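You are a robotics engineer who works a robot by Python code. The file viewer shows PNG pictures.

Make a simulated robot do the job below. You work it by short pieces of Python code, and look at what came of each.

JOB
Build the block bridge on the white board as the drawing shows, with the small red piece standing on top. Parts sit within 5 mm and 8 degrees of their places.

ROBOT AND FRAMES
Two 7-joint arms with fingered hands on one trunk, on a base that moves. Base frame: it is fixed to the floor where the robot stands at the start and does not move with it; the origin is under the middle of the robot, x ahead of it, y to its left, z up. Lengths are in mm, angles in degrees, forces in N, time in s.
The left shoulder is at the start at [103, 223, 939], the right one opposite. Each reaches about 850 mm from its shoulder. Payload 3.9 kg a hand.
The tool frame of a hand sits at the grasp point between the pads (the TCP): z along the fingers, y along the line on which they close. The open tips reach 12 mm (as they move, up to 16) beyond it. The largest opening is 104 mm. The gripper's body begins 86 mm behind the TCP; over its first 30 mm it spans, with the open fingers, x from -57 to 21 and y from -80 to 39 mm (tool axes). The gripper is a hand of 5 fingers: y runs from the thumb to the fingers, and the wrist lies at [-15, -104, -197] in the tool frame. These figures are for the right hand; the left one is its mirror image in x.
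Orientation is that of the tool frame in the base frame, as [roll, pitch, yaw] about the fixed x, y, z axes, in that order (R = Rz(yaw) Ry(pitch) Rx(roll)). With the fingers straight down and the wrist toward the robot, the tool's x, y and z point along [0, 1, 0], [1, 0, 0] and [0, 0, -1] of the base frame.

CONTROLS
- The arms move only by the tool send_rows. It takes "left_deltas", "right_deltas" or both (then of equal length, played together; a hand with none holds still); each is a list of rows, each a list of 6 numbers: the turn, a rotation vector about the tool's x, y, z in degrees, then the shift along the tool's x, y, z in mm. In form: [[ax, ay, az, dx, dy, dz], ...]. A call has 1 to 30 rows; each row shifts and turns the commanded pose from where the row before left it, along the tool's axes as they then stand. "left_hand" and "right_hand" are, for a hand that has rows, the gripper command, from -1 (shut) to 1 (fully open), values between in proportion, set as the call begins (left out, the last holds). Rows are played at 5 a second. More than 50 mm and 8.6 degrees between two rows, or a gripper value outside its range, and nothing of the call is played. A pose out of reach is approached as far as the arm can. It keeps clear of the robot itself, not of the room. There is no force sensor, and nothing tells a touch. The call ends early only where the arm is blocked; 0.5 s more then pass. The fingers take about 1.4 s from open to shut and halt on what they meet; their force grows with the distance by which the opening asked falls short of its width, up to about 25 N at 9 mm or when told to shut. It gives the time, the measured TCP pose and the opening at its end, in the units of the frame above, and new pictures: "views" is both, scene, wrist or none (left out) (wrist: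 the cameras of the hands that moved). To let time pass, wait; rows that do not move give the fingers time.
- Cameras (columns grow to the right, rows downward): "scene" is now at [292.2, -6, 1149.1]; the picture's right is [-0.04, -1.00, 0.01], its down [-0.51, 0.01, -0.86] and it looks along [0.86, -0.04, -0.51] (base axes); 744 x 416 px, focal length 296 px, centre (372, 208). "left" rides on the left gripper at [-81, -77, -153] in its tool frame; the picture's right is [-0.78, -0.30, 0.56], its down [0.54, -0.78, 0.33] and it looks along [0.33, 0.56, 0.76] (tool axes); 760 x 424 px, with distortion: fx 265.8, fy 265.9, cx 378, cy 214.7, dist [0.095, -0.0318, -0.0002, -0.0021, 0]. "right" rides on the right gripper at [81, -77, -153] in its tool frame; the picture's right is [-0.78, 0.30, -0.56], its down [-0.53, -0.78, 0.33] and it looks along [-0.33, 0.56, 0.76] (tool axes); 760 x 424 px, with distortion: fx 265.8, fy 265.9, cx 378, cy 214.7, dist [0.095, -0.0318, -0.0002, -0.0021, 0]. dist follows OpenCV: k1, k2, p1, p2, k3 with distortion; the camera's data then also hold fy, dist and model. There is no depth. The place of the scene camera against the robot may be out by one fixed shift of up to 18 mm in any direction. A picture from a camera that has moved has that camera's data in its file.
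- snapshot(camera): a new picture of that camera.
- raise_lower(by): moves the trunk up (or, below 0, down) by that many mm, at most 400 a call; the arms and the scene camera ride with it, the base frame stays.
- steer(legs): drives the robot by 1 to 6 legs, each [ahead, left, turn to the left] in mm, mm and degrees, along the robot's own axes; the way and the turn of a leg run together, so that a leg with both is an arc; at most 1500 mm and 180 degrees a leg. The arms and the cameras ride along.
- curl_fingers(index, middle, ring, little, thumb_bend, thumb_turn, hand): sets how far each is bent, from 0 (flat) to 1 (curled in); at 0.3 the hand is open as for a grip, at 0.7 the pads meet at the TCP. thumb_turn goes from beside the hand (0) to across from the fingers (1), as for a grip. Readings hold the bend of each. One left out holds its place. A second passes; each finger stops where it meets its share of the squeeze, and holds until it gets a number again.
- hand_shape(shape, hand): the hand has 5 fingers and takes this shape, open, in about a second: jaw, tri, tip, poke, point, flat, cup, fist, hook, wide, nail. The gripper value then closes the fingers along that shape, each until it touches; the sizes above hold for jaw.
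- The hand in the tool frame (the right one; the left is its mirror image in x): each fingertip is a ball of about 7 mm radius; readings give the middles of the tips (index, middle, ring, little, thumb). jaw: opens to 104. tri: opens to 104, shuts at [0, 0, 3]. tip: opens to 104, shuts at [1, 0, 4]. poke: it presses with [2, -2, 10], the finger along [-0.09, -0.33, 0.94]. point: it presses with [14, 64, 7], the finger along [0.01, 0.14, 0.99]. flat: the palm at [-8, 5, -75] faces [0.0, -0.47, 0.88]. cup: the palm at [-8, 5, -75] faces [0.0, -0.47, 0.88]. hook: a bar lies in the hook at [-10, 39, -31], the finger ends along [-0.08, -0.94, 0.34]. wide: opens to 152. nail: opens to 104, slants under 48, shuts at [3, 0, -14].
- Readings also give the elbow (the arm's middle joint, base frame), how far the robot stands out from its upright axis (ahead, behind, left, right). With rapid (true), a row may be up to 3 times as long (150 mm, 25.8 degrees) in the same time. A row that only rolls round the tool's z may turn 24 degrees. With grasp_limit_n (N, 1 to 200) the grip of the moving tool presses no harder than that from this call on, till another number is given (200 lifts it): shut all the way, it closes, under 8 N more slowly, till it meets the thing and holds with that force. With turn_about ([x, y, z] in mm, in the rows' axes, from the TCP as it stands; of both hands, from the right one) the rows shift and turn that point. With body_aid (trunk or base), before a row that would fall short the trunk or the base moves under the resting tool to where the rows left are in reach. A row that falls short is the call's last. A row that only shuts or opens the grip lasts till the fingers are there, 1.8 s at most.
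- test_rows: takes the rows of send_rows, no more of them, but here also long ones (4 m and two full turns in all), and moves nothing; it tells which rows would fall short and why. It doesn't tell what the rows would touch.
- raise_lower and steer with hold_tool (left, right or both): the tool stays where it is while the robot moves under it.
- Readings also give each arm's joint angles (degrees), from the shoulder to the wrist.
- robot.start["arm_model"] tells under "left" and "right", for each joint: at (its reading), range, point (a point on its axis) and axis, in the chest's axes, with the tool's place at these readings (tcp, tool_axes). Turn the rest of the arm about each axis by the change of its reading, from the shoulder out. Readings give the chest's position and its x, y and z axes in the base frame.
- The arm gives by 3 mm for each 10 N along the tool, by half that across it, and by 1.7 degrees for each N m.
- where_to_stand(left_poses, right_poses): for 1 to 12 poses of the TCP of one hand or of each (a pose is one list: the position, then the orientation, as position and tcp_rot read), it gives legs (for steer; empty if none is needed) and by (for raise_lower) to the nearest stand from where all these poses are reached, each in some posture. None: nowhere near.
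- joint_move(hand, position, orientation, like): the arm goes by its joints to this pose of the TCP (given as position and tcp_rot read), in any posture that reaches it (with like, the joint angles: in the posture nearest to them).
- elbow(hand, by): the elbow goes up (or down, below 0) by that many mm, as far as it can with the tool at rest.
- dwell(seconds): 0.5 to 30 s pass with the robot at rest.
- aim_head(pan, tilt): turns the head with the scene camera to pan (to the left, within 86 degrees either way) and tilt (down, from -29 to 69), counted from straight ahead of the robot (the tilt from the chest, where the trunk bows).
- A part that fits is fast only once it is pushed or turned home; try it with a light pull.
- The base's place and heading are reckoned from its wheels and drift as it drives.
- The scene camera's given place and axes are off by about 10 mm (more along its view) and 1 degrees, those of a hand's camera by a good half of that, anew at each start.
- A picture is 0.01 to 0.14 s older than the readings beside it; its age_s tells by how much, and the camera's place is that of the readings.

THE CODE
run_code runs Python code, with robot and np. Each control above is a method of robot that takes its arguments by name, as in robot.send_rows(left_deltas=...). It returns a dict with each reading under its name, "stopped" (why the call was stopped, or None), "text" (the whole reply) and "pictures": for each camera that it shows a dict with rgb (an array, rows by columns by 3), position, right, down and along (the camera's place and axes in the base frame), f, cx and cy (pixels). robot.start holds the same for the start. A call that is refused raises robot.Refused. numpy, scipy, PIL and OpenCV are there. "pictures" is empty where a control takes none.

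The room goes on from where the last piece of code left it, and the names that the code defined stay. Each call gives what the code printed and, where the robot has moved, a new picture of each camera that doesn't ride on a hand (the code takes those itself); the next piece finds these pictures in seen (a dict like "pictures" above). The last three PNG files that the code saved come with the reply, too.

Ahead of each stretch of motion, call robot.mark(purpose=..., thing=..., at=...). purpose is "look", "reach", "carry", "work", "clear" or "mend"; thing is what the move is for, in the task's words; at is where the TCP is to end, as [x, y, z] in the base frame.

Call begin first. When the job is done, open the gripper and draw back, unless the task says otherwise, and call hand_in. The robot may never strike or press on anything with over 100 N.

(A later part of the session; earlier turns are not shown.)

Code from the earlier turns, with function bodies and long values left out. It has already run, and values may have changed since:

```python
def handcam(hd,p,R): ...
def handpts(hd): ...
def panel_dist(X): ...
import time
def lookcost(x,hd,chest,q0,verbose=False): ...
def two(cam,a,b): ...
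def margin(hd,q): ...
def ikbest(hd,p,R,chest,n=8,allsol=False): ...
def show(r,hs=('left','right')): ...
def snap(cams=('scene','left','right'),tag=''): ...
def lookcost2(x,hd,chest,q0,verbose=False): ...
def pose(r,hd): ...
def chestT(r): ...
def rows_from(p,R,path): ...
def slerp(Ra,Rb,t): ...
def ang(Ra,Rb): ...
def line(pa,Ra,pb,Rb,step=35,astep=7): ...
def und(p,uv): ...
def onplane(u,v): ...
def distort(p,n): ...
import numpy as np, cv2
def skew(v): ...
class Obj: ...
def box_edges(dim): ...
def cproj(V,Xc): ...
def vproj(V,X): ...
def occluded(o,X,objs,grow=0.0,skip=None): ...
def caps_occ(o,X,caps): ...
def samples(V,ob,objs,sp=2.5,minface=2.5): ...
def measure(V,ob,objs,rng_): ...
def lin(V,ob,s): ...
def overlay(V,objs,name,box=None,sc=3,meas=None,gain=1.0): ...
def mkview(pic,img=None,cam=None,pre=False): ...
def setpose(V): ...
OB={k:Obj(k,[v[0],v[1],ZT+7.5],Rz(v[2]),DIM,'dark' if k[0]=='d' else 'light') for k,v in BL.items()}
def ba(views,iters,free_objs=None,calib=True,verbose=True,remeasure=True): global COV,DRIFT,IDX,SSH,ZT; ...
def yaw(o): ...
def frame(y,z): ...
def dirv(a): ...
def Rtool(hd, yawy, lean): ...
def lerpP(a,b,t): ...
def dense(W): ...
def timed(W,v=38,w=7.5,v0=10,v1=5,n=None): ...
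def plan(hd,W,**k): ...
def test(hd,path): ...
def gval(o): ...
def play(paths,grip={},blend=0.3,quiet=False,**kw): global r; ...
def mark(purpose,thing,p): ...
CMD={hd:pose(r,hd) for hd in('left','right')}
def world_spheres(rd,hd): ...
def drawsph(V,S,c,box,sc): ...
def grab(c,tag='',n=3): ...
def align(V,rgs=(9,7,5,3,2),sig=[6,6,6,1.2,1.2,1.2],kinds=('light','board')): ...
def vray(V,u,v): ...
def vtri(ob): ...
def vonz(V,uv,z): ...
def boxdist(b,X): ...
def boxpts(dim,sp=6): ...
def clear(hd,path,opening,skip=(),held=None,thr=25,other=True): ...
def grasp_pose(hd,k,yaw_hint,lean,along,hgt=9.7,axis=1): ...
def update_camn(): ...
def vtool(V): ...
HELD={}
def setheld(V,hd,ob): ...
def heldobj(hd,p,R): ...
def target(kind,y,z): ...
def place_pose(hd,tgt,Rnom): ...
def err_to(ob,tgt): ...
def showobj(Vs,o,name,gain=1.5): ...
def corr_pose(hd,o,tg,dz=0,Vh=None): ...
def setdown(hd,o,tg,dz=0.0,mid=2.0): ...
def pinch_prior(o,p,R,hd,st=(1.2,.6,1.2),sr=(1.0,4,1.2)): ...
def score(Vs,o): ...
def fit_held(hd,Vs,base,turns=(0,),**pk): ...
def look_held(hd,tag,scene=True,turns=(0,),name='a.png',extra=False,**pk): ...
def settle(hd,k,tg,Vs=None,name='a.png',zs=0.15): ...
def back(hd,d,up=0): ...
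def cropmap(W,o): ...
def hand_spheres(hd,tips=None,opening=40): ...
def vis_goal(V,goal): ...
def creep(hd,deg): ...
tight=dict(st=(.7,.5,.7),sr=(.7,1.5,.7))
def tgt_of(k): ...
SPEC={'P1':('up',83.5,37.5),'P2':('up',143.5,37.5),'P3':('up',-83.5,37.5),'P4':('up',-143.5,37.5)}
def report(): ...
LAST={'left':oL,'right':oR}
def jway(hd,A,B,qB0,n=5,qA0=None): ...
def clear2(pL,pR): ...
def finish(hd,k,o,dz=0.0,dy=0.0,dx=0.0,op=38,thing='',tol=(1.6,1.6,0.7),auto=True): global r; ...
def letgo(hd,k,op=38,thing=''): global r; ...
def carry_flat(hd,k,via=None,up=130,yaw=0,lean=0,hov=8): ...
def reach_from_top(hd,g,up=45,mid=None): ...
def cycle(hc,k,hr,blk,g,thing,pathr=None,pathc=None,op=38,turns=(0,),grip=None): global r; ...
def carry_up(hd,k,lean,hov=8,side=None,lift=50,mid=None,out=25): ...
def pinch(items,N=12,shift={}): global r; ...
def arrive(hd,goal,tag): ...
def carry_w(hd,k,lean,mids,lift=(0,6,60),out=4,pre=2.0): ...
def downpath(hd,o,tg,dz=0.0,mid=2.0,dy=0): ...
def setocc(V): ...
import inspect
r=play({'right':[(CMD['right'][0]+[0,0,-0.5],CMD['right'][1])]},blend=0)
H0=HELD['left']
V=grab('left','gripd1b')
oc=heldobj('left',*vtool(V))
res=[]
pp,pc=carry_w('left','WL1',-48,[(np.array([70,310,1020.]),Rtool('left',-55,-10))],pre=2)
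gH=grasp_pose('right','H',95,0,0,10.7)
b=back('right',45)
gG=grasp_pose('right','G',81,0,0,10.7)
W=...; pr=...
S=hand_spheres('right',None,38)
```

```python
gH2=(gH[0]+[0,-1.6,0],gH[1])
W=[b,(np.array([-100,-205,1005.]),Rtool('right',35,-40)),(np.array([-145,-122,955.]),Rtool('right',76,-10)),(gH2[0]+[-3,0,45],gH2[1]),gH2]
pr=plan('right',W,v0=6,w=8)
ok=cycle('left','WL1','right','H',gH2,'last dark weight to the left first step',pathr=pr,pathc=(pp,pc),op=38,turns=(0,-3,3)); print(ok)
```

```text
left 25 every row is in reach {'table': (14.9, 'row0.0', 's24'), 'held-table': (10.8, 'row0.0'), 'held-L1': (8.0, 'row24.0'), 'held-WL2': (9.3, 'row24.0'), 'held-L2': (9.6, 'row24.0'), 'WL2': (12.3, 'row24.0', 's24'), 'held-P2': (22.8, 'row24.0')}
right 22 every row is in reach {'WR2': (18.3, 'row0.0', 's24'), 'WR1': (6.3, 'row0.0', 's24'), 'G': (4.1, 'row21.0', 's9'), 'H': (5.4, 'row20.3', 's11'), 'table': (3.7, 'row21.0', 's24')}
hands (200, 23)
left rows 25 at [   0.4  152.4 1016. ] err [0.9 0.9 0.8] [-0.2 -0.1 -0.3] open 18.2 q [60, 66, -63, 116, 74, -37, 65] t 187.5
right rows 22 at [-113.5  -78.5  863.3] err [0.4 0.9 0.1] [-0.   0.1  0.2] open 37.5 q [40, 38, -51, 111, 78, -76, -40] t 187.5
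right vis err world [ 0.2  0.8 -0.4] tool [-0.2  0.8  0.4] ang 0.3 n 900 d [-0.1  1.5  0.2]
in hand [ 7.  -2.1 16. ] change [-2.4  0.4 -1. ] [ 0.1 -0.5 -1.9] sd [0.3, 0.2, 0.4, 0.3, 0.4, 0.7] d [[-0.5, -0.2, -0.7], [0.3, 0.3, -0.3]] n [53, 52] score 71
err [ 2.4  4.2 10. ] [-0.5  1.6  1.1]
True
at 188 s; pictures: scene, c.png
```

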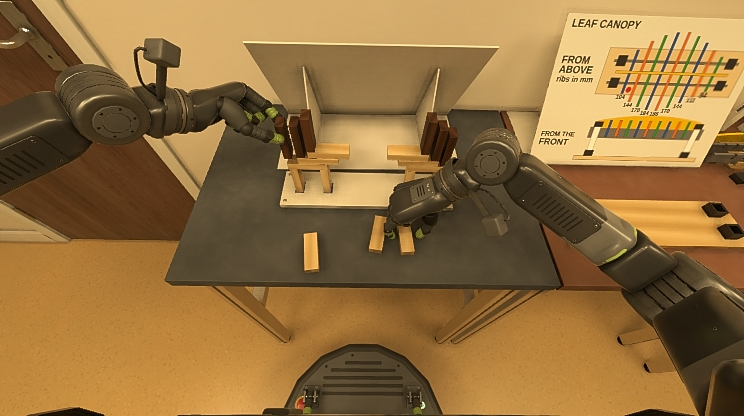

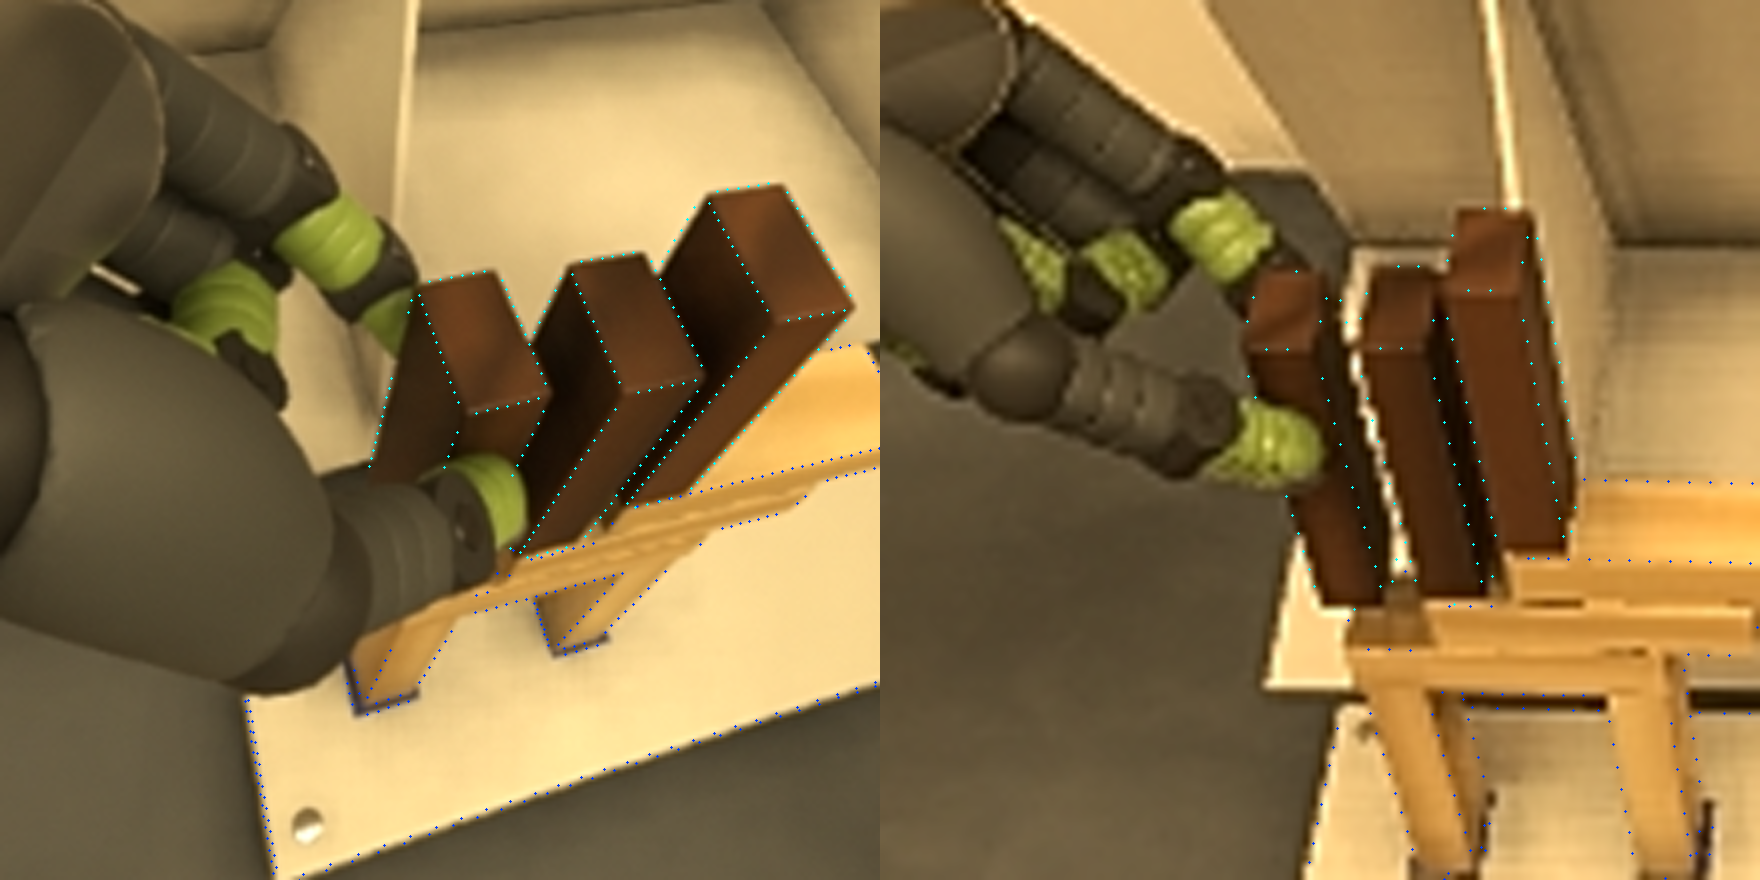

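```python
o,Vs=look_held('left','hoverWL1b',name='c.png'); e=err_to(o,target(*SPEC['WL1'])); print(e); LAST['left']=o
if abs(e[0][2]-10)<1.5:
    ok=finish('left','WL1',o,dz=-0.2,dx=-0.6,dy=0.2,op=39,thing='last dark weight on the left first step',tol=(1.5,1.3,0.65)); print(ok)
```

```text
in hand [ 7.  -2.2 15.9] change [-0.  -0.1 -0.1] [-0.2  0.  -0.5] sd [0.3, 0.2, 0.4, 0.3, 0.4, 0.7] d [[-0.5, -0.2, -0.6], [0.3, 0.3, -0.3]] n [54, 51] score 72
(array([ 2.3,  4.2, 10.1]), array([-0.5,  1.8,  1.6]))
left rows 6 at [  -2.   148.5 1004. ] err [ 1.3  1.  -1.3] [-0.1  0.2 -0.1] open 18.2 q [58, 66, -64, 116, 73, -35, 63] t 189.4
in hand [ 7.6 -2.2 15.7] change [ 0.6 -0.  -0.2] [0.1 0.5 0.5] sd [0.3, 0.2, 0.4, 0.3, 0.4, 0.5] d [[0.3, -0.2, -1.7], [0.3, 0.2, -0.4]] n [51, 45] score 67
down err [-0.   0.8 -0.4] [ 0.4 -0.1 -0.3]
left rows 1 at [  -3.6  147.1 1003.2] err [-0.3 -0.4 -2.1] [-0.1  0.2 -0.1] open 39.5 q [58, 66, -64, 116, 73, -35, 63] t 191.0
WL1 placed err [-0.6  1.4 -0. ] [-0.   0.  -2.3] sd [0.2, 0.1, 0.1, 0.2, 0.2, 0.7] score 85 of [63, 46]
True
at 191 s; pictures: scene, c.png, a.png, b.png
```

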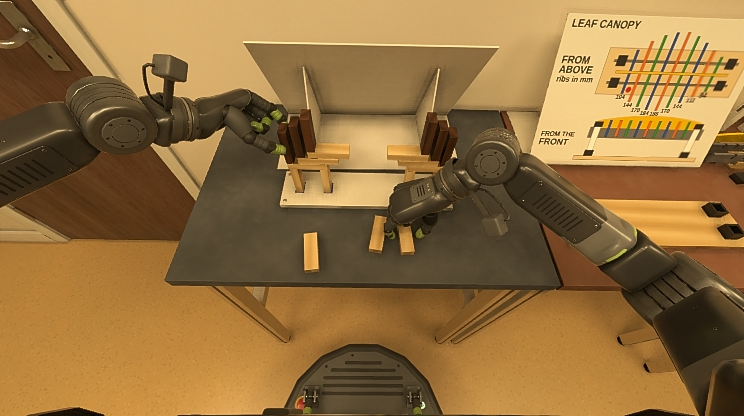

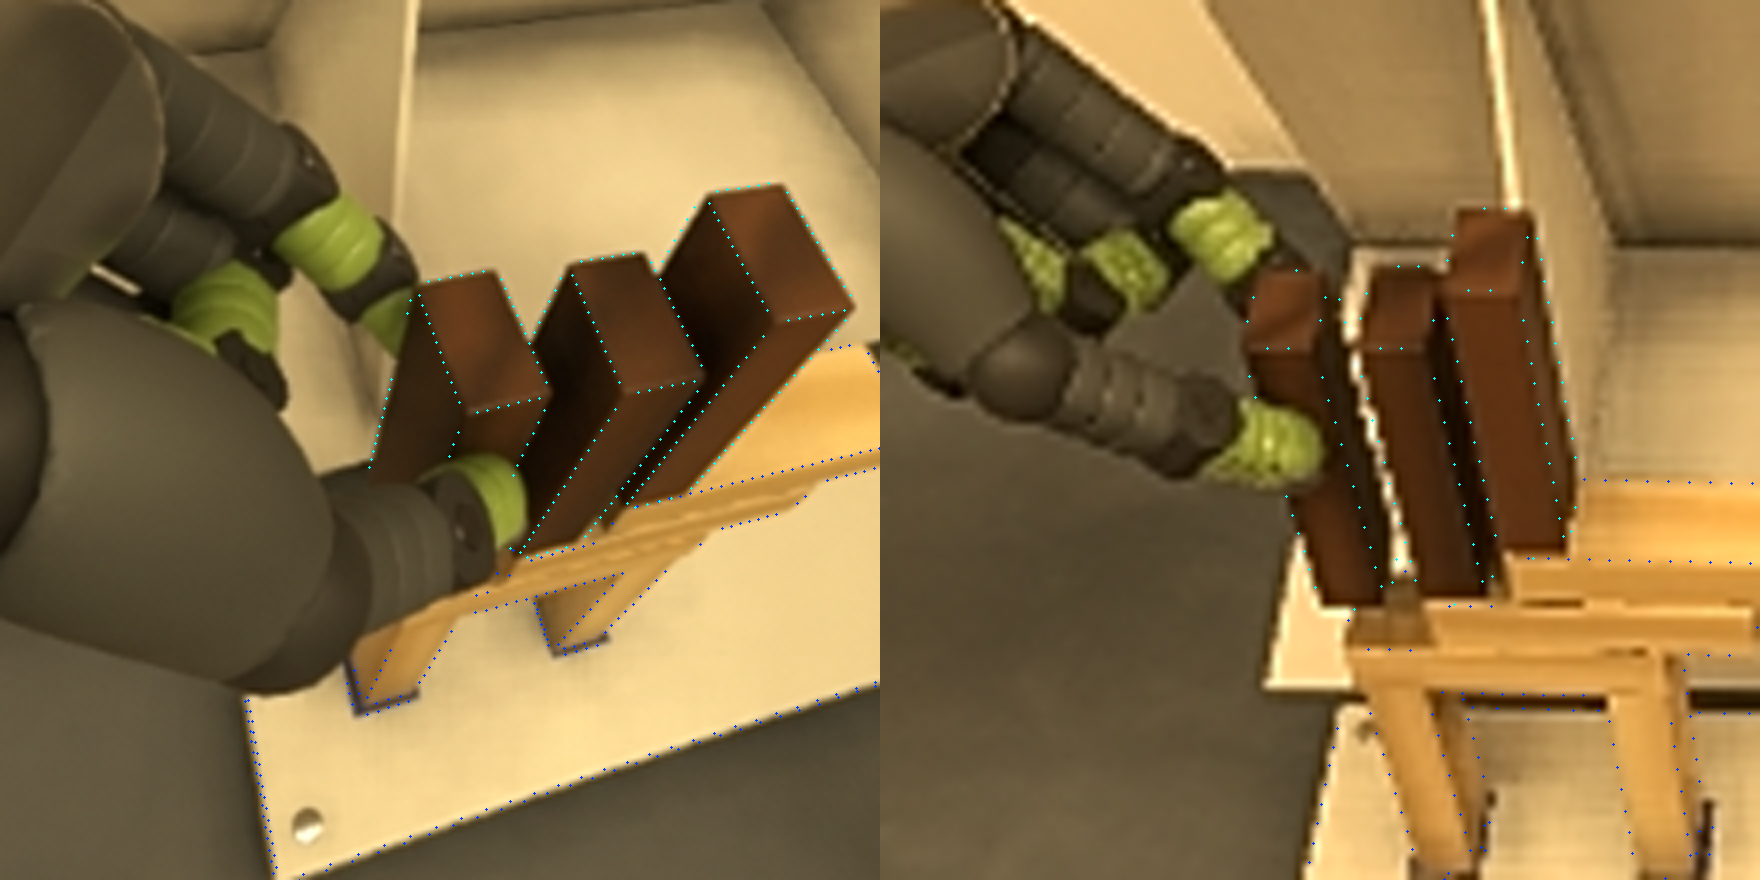

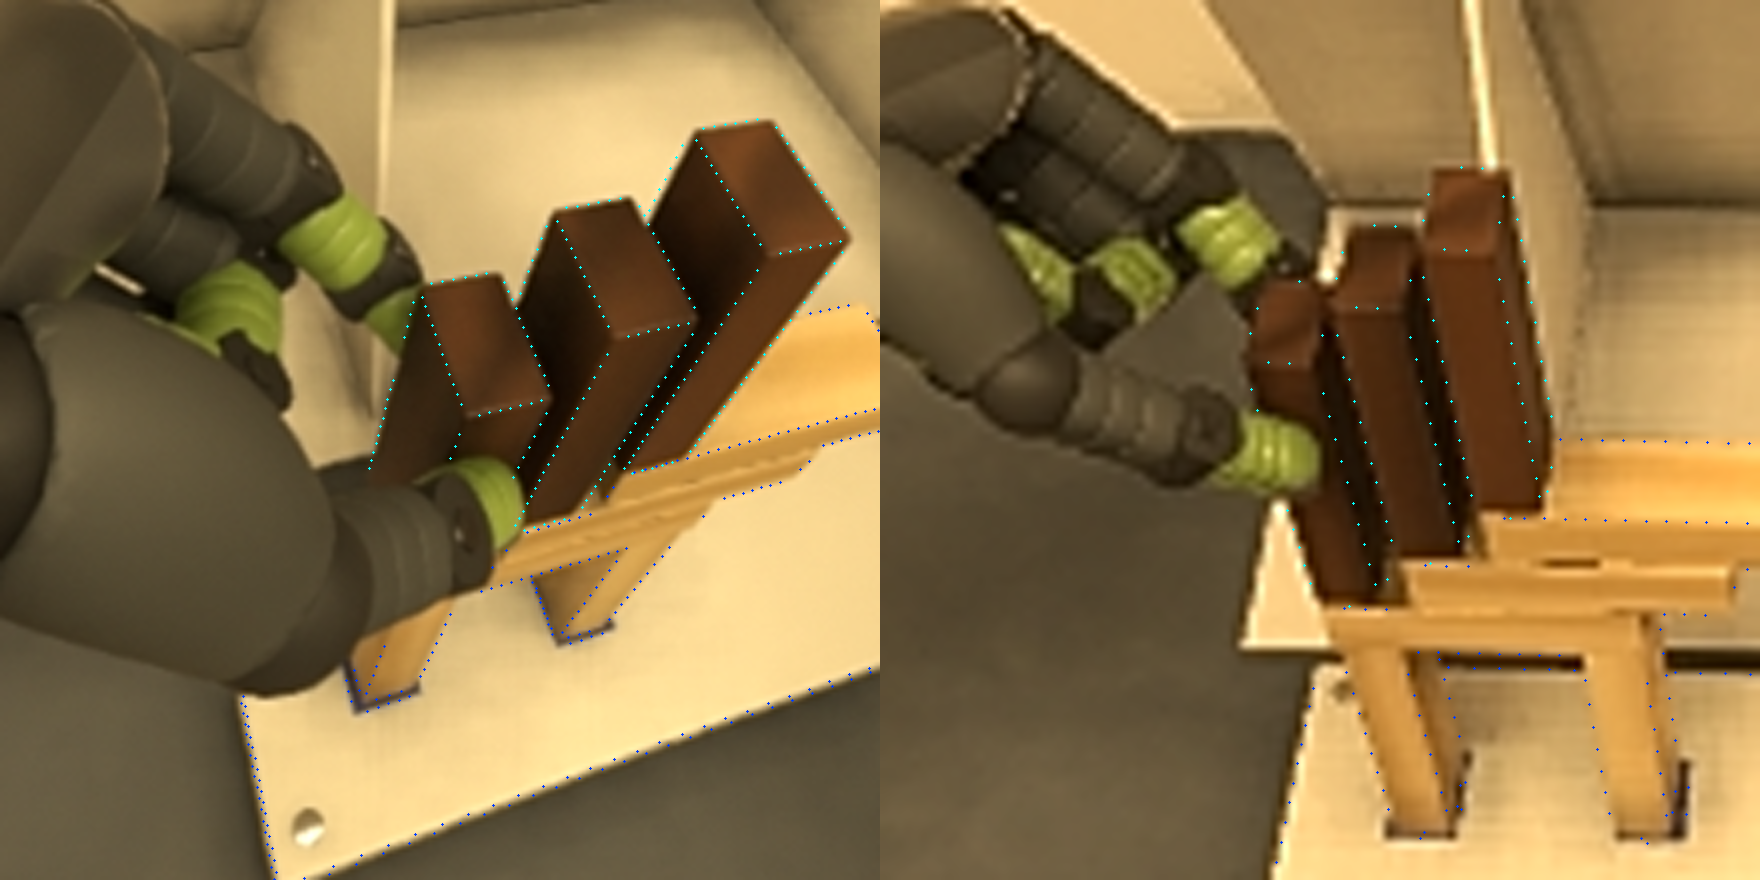

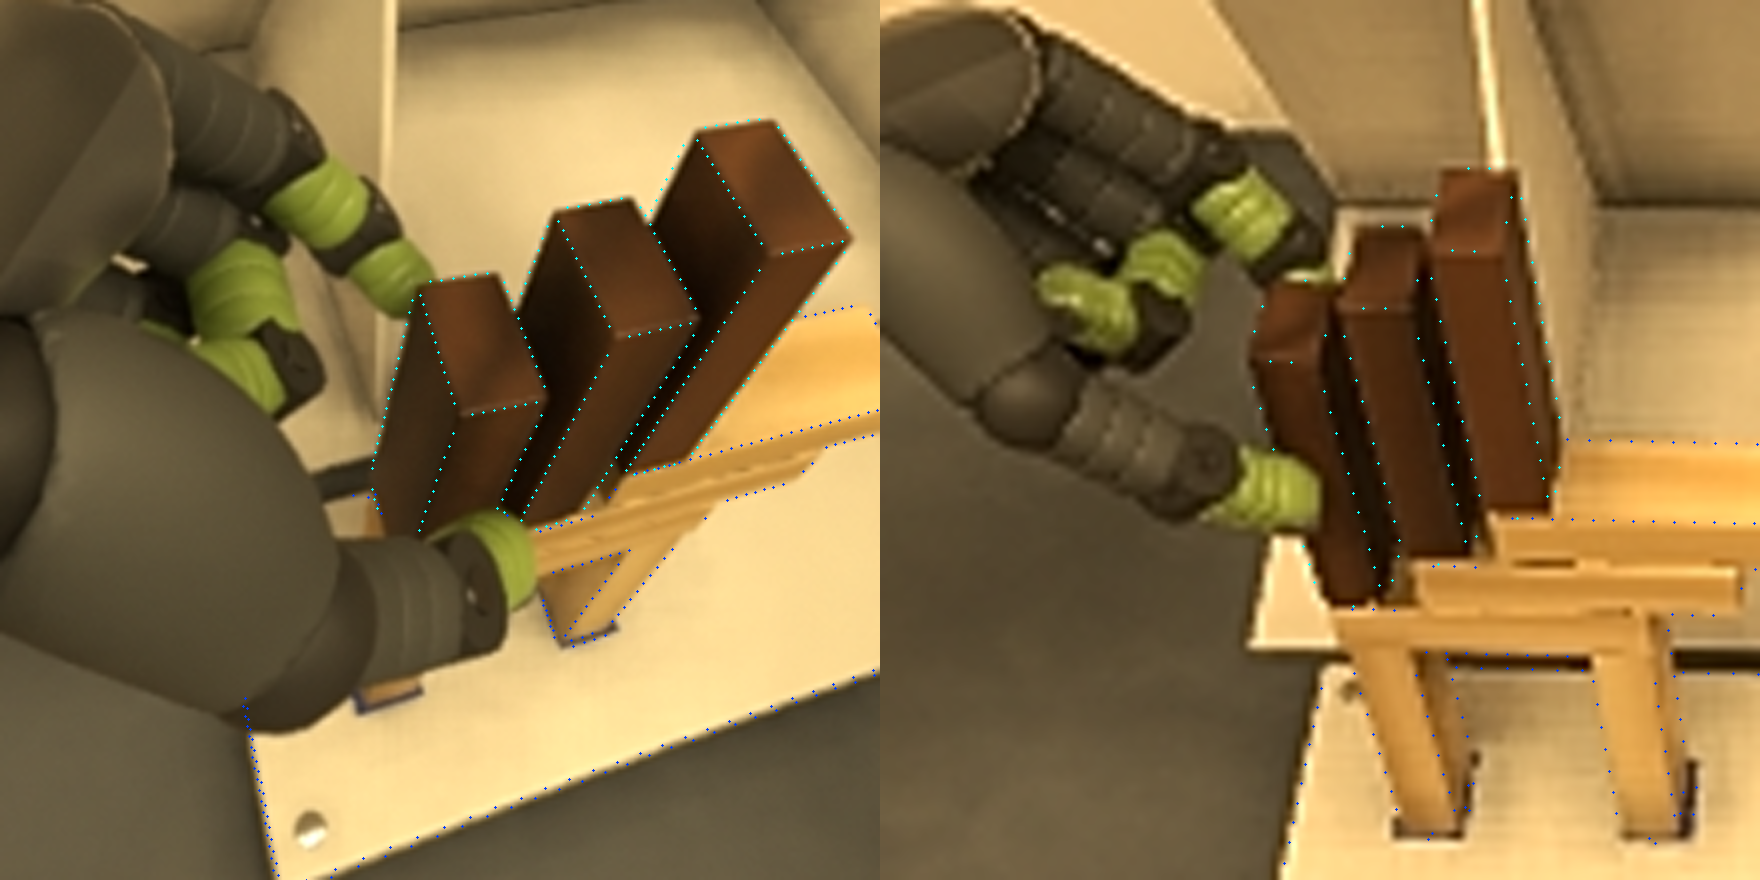

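```python
V,e=arrive('right',gH,'preH2')
mark('reach','light block for the fourth left step',gH[0])
pinch({'right':('H',V)},N=12,shift={'right':-e*[0.7,0.8,0.5]})
def via4(hd,sg,inw=3.0,hov=8):
    def f(pp):
        p0,R0_=CMD[hd]
        return [(p0+[-2,0,50],R0_),(np.array([-100,(p0[1]+pp[0][1])/2*0.6,pp[0][2]+20]),slerp(R0_,pp[1],.55)),(pp[0]+[-14,-sg*14,42],slerp(R0_,pp[1],.97)),(pp[0]+[0,-sg*inw,hov],pp[1])]
    return f
pp,pc=carry_flat('right','L4',via=via4('right',1))
print(len(pc),test('right',pc),clear('right',pc,22,held=HELD['right'],other=False,thr=35)); print(pp[0])
gE=grasp_pose('left','E',-81,0,0,10.7); print(gE[0])
b=back('left',45)
W=[b,(np.array([-105,200,1000.]),Rtool('left',-35,-30)),(np.array([-158,135,950.]),Rtool('left',-70,-8)),(gE[0]+[-1,0,45],gE[1]),gE]
pr=plan('left',W,v0=6,w=8); print(len(pr),test('left',pr),clear('left',pr,39,other=False,thr=35)); print(clear2(pr,pc))
```

```text
right vis err world [ 0.2 -0.8 -0.3] tool [-0.1 -0.8  0.3] ang 0.3 n 983 d [0.  1.6 0.3]
right rows 3 at [-113.2  -78.3  862.8] err [ 0.6  0.2 -0.6] [-0.   0.1  0.1] open 20.1 q [40, 38, -51, 111, 78, -76, -40] t 193.6
in hand [-0.3 -1.3  7. ] change [-0.3 -1.   0.7] [-0.5 -0.4 -1.5] sd [0.2, 0.4, 0.7, 0.5, 0.6, 0.4] d [[-0.4, 1.5, -1.3]] n [78] score 72
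19 every row is in reach {'G': (15.3, 'row0.0', 's10'), 'held-G': (19.4, 'row0.0'), 'held-board': (27.5, 'row0.0'), 'table': (14.4, 'row0.0', 's24'), 'held-table': (11.0, 'row0.0'), 'held-WL3': (7.4, 'row18.0'), 'held-L3': (8.0, 'row18.0'), 'L3': (12.0, 'row18.0', 's24'), 'held-WL2': (27.7, 'row18.0'), 'held-L2': (23.0, 'row18.0'), 'WL3': (31.3, 'row18.0', 's1'), 'L2': (26.7, 'row18.0', 's24')}
[ -1.5  51.9 995.6]
[-152.2  101.   863.2]
19 every row is in reach {'WL2': (18.4, 'row0.0', 's11'), 'WL1': (7.0, 'row0.0', 's11'), 'E': (6.9, 'row18.0', 's24'), 'table': (3.7, 'row18.0', 's24')}
(59, 15)
at 194 s; pictures: scene, c.png
```

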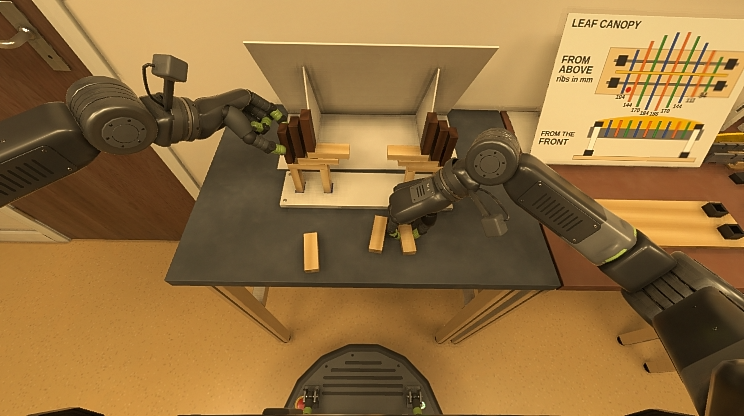

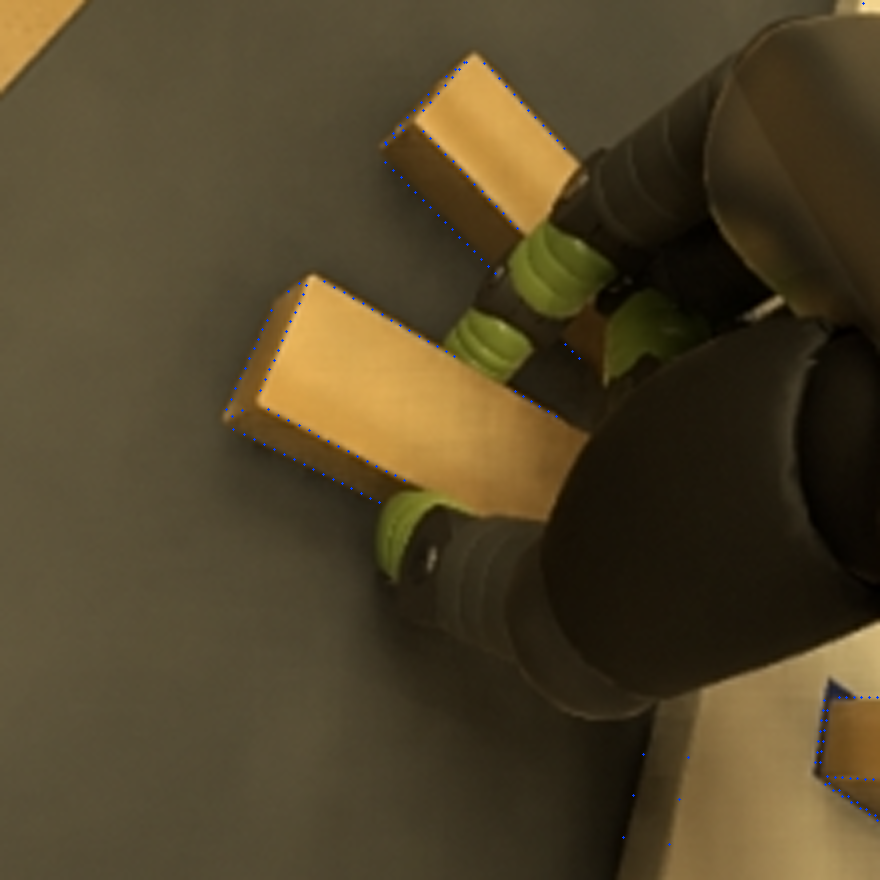

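```python
ok=cycle('right','L4','left','E',gE,'light block to the fourth left step',pathr=pr,pathc=(pp,pc),op=39); print(ok)
```

```text
right 19 every row is in reach {'G': (15.3, 'row0.0', 's10'), 'held-G': (19.4, 'row0.0'), 'table': (14.4, 'row0.0', 's24'), 'held-table': (11.0, 'row0.0'), 'held-WL3': (7.4, 'row18.0'), 'held-L3': (8.0, 'row18.0'), 'L3': (12.0, 'row18.0', 's24'), 'held-L2': (23.0, 'row18.0')}
left 19 every row is in reach {'WL2': (18.4, 'row0.0', 's11'), 'WL1': (7.0, 'row0.0', 's11'), 'E': (6.9, 'row18.0', 's24'), 'table': (3.7, 'row18.0', 's24')}
hands (59, 15)
right rows 19 at [  -3.2   47.6 1004.5] err [-1.7 -1.2  0.9] [-0.  -0.3  0.1] open 20.1 q [79, 10, -76, 101, 43, -100, 82] t 198.6
left rows 19 at [-150.9  100.4  863.2] err [ 1.3 -0.6  0. ] [-0.1  0.2  0.2] open 39.4 q [54, 55, -75, 124, 75, -53, -19] t 198.6
left vis err world [ 1.4 -0.4 -1.9] tool [1.3 0.5 1.9] ang 0.2 n 981 d [-0.7 -0.8 -1.5]
in hand [ 0.8 -1.4  6.8] change [ 1.1 -0.1 -0.2] [-0.7  2.4  1.5] sd [0.3, 0.3, 0.5, 0.9, 0.6, 0.6] d [[0.5, 0.8, -1.0], [0.1, 0.0, -0.6]] n [54, 54] score 82
err [ 0.8 -2.9  7.5] [ 2.3 -1.  -1.4]
True
at 199 s; pictures: scene, c.png
```

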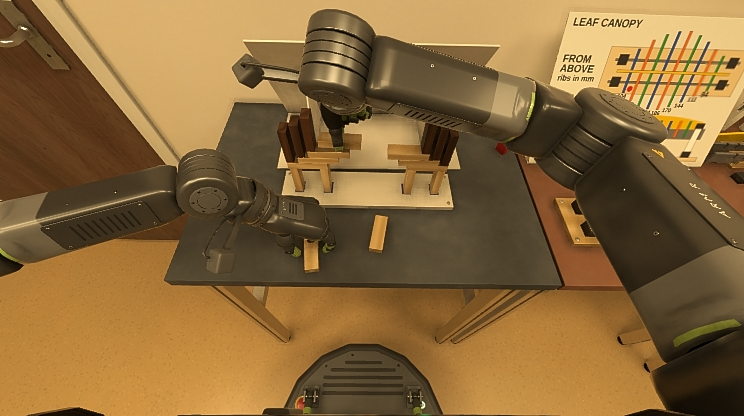

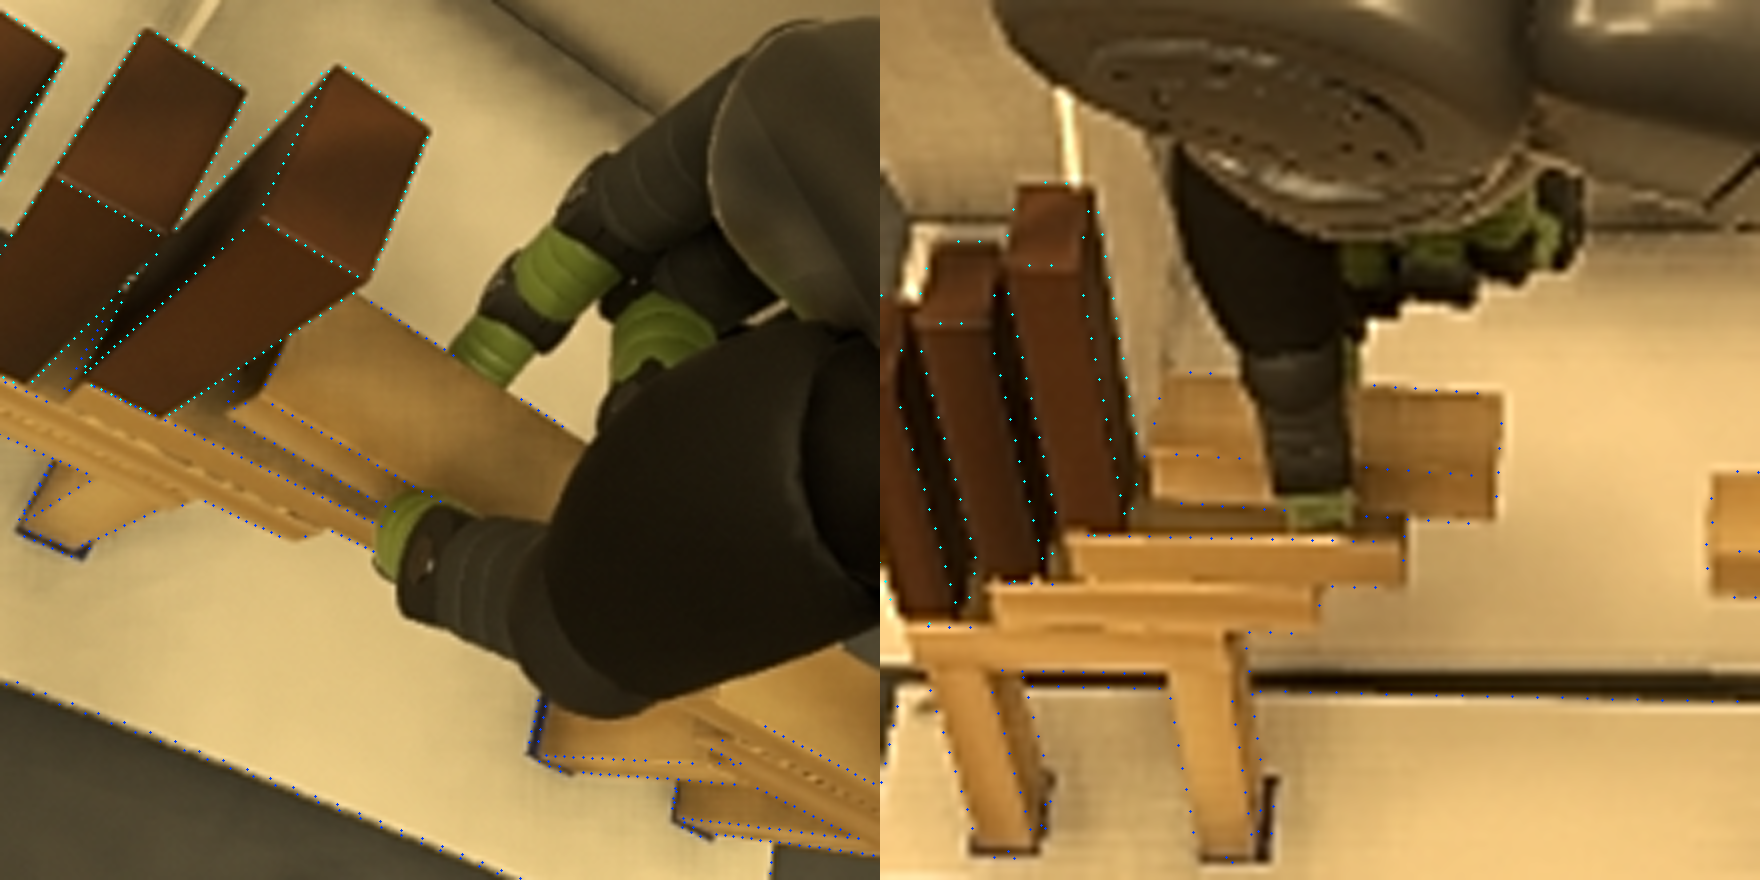

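```python
o,Vs=look_held('right','hoverL4b',name='c.png',extra=True); e=err_to(o,target(*SPEC['L4'])); print(e); LAST['right']=o
print([j['range'] for j in robot.start['arm_model']['right']['joints']] if 'joints' in robot.start['arm_model']['right'] else robot.start['arm_model']['right'].keys())
dp=downpath('right',o,target(*SPEC['L4']),0.3); print(len(dp),test('right',dp),clear('right',dp,22,held=HELD['right'],other=False))
showobj([Vs[2],Vs[1]],o,'b.png',1.15)
```

```text
in hand [ 1.2 -2.1  5.6] change [ 0.4 -0.6 -1.2] [ 0.3 -0.9  0.7] sd [0.1, 0.1, 0.1, 0.1, 0.5, 0.3] d [[0.5, 0.8, -1.0], [0.1, 0.0, -0.5], [-0.7, -0.8, -1.4]] n [55, 48, 69] score 130
(array([ 0.2, -2.6,  8.7]), array([ 1.4, -0.7, -2.1]))
dict_keys(['at', 'range', 'point', 'axis', 'slides', 'tcp', 'tool_axes'])
5 every row is in reach {'L2': (18.9, 'row4.0', 's24'), 'held-L2': (16.3, 'row4.0'), 'L3': (4.9, 'row4.0', 's24'), 'held-L3': (1.3, 'row4.0'), 'held-WL3': (3.8, 'row4.0'), 'held-WL2': (24.0, 'row2.0'), 'WL3': (24.3, 'row4.0', 's0')}
at 199 s; pictures: scene, c.png, b.png
```

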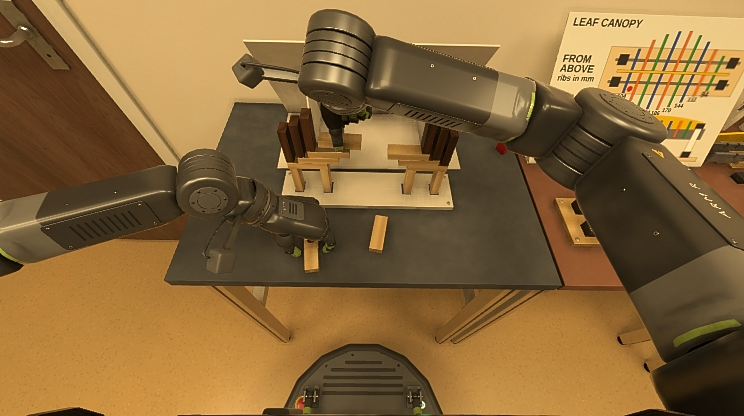

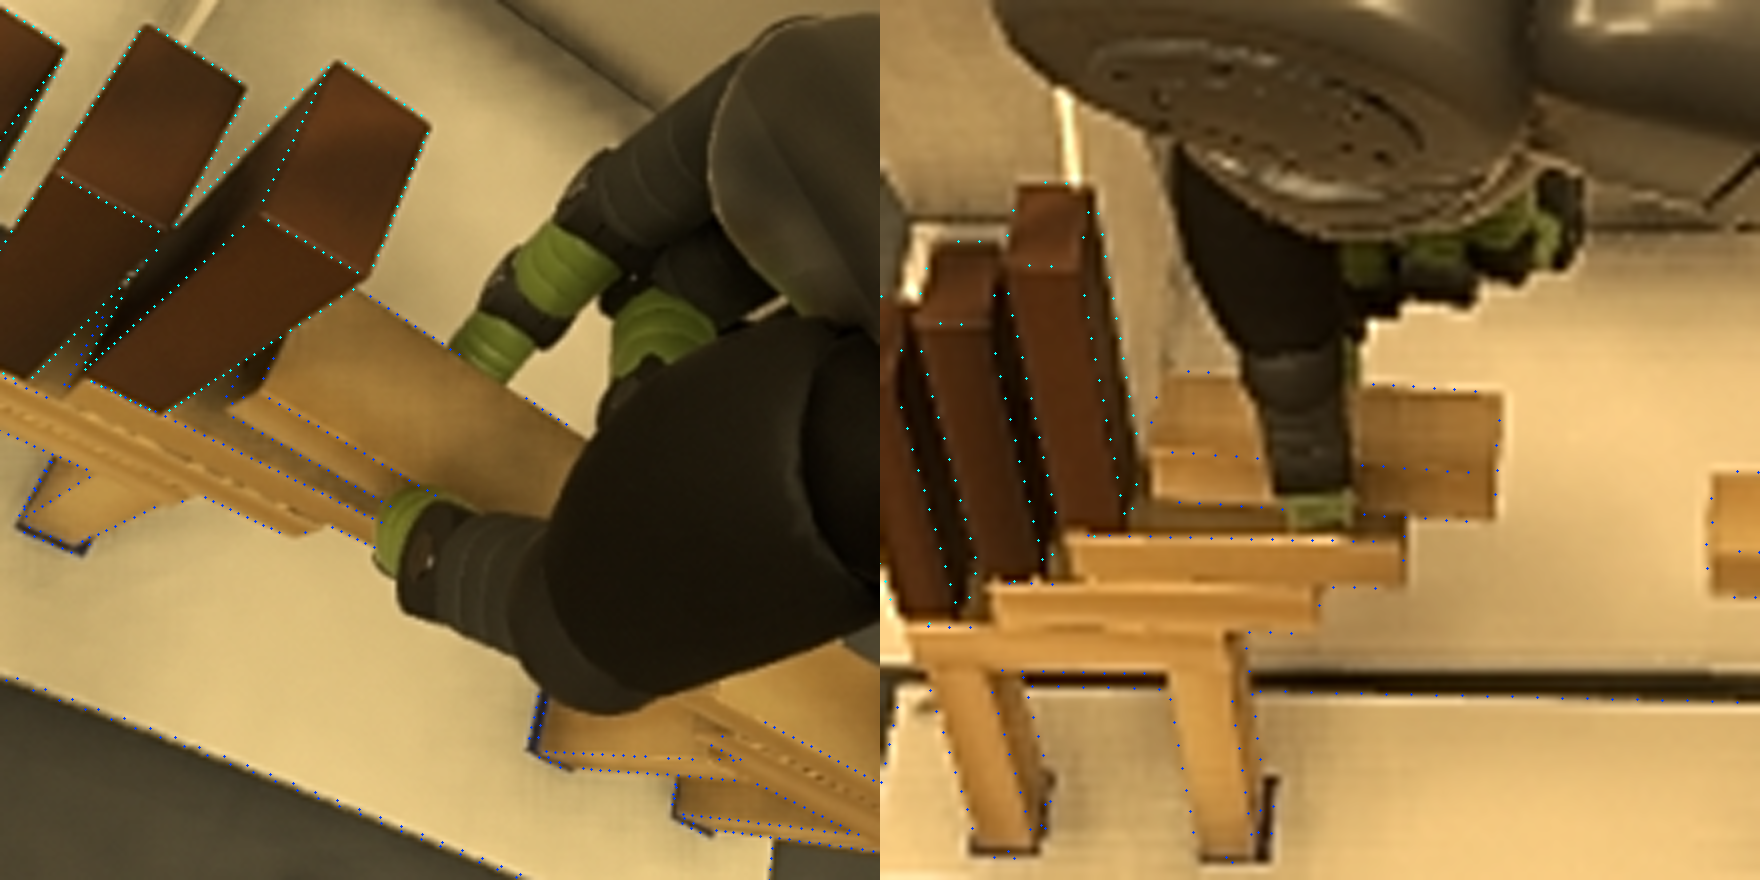

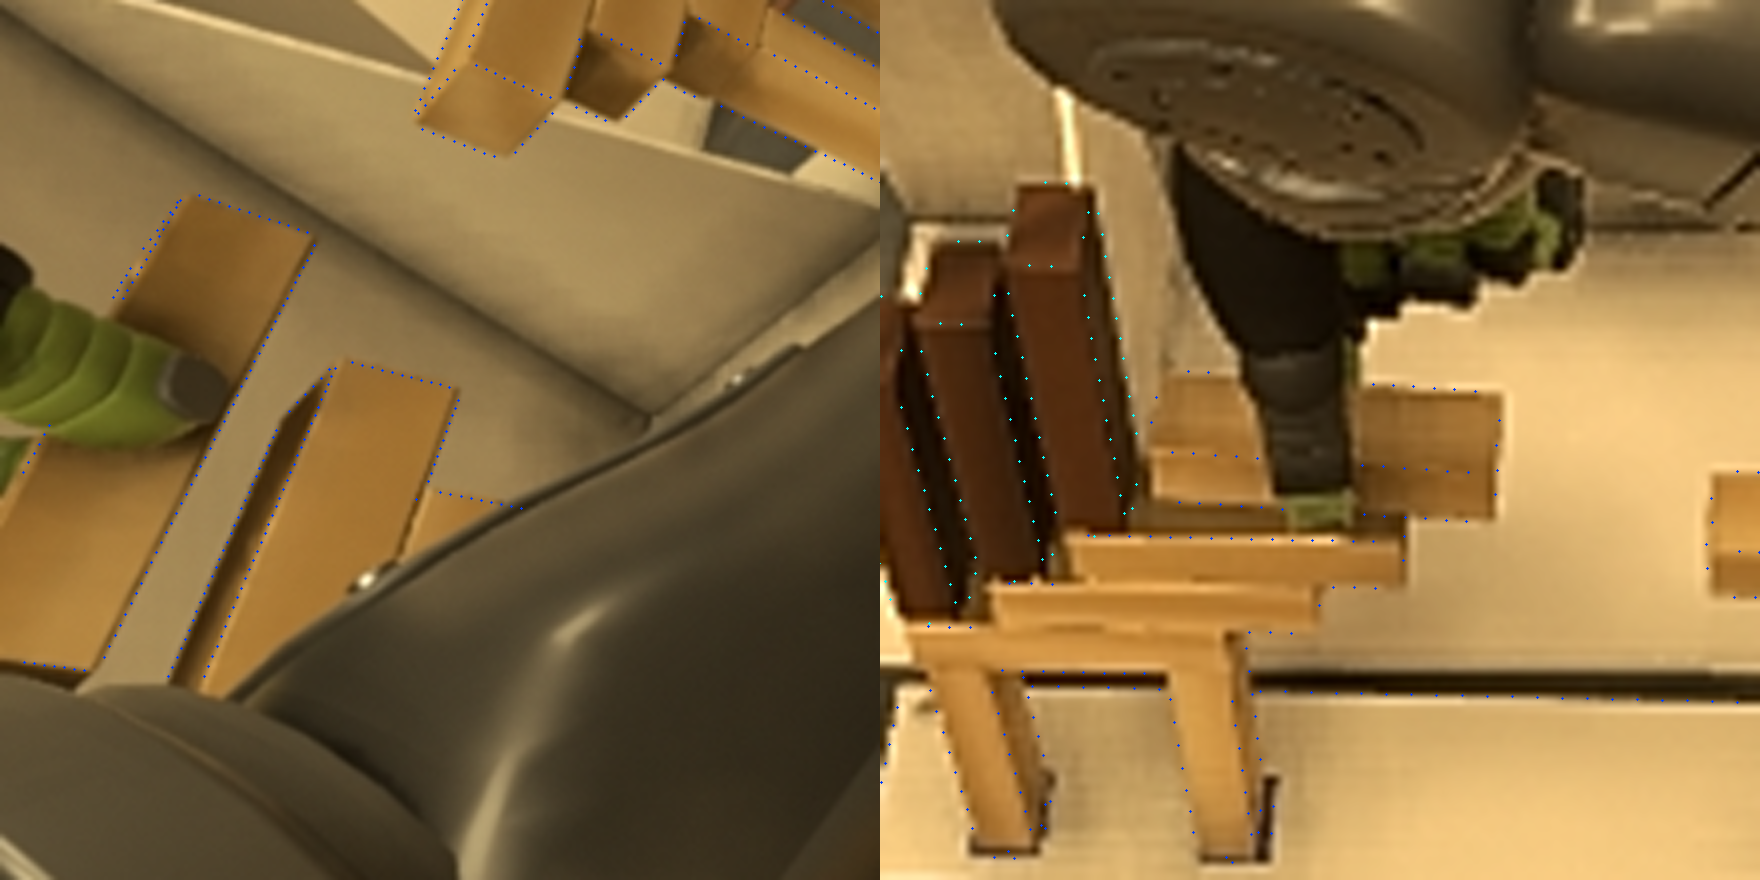

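```python
def finish3(hd,k,o,dz=0.3,dy=0.0,dx=0.0,op=38,thing='',tol=(1.6,1.4,0.6),auto=True,zmax=0.7):
    global r
    tg=target(*SPEC[k]); t2=(tg[0]+OB['board'].R@[dx,dy,0],tg[1])
    r=play({hd:downpath(hd,o,t2,dz)},blend=0); time.sleep(0.6)
    o,Vs=look_held(hd,'down'+k,name='a.png',extra=True,**tight); e,er=err_to(o,t2); print('down err',e,er); LAST[hd]=o
    showobj([Vs[2]],o,'c.png',1.15)
    if auto and abs(e[0])<tol[0] and abs(e[1])<tol[1] and -0.5<e[2]<zmax and np.abs(er).max()<1.5: letgo(hd,k,op,thing); return True
    return False
ok=finish3('right','L4',LAST['right'],dz=0.3,dx=0.3,dy=-0.2,op=38,thing='fourth left step'); print(ok)
```

```text
right rows 5 at [ -1.8  50.5 996.2] err [-0.  -0.6  0.7] [ 0.3  0.1 -0.2] open 20.1 q [79, 9, -76, 99, 43, -99, 80] t 199.8
in hand [ 1.1 -2.1  5.9] change [-0.1  0.   0.2] [-0.2 -0.7  0. ] sd [0.1, 0.2, 0.1, 0.1, 0.3, 0.3] d [[0.4, 1.0, -0.6], [0.2, 0.0, -0.3], [-0.6, -0.8, -1.1]] n [34, 41, 71] score 102
down err [-0.2  0.7  0.2] [-0.5  0.2 -0.4]
right rows 1 at [ -1.3  50.3 996.1] err [ 0.4 -0.7  0.6] [ 0.3  0.2 -0.2] open 37.1 q [79, 9, -76, 99, 43, -99, 80] t 201.6
L4 placed err [ 0.4  0.2 -0. ] [ 0.1 -0.  -0.1] sd [0.1, 0.3, 0.1, 0.2, 0.2, 0.3] score 75 of [53, 42]
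True
at 202 s; pictures: scene, a.png, c.png, b.png
```

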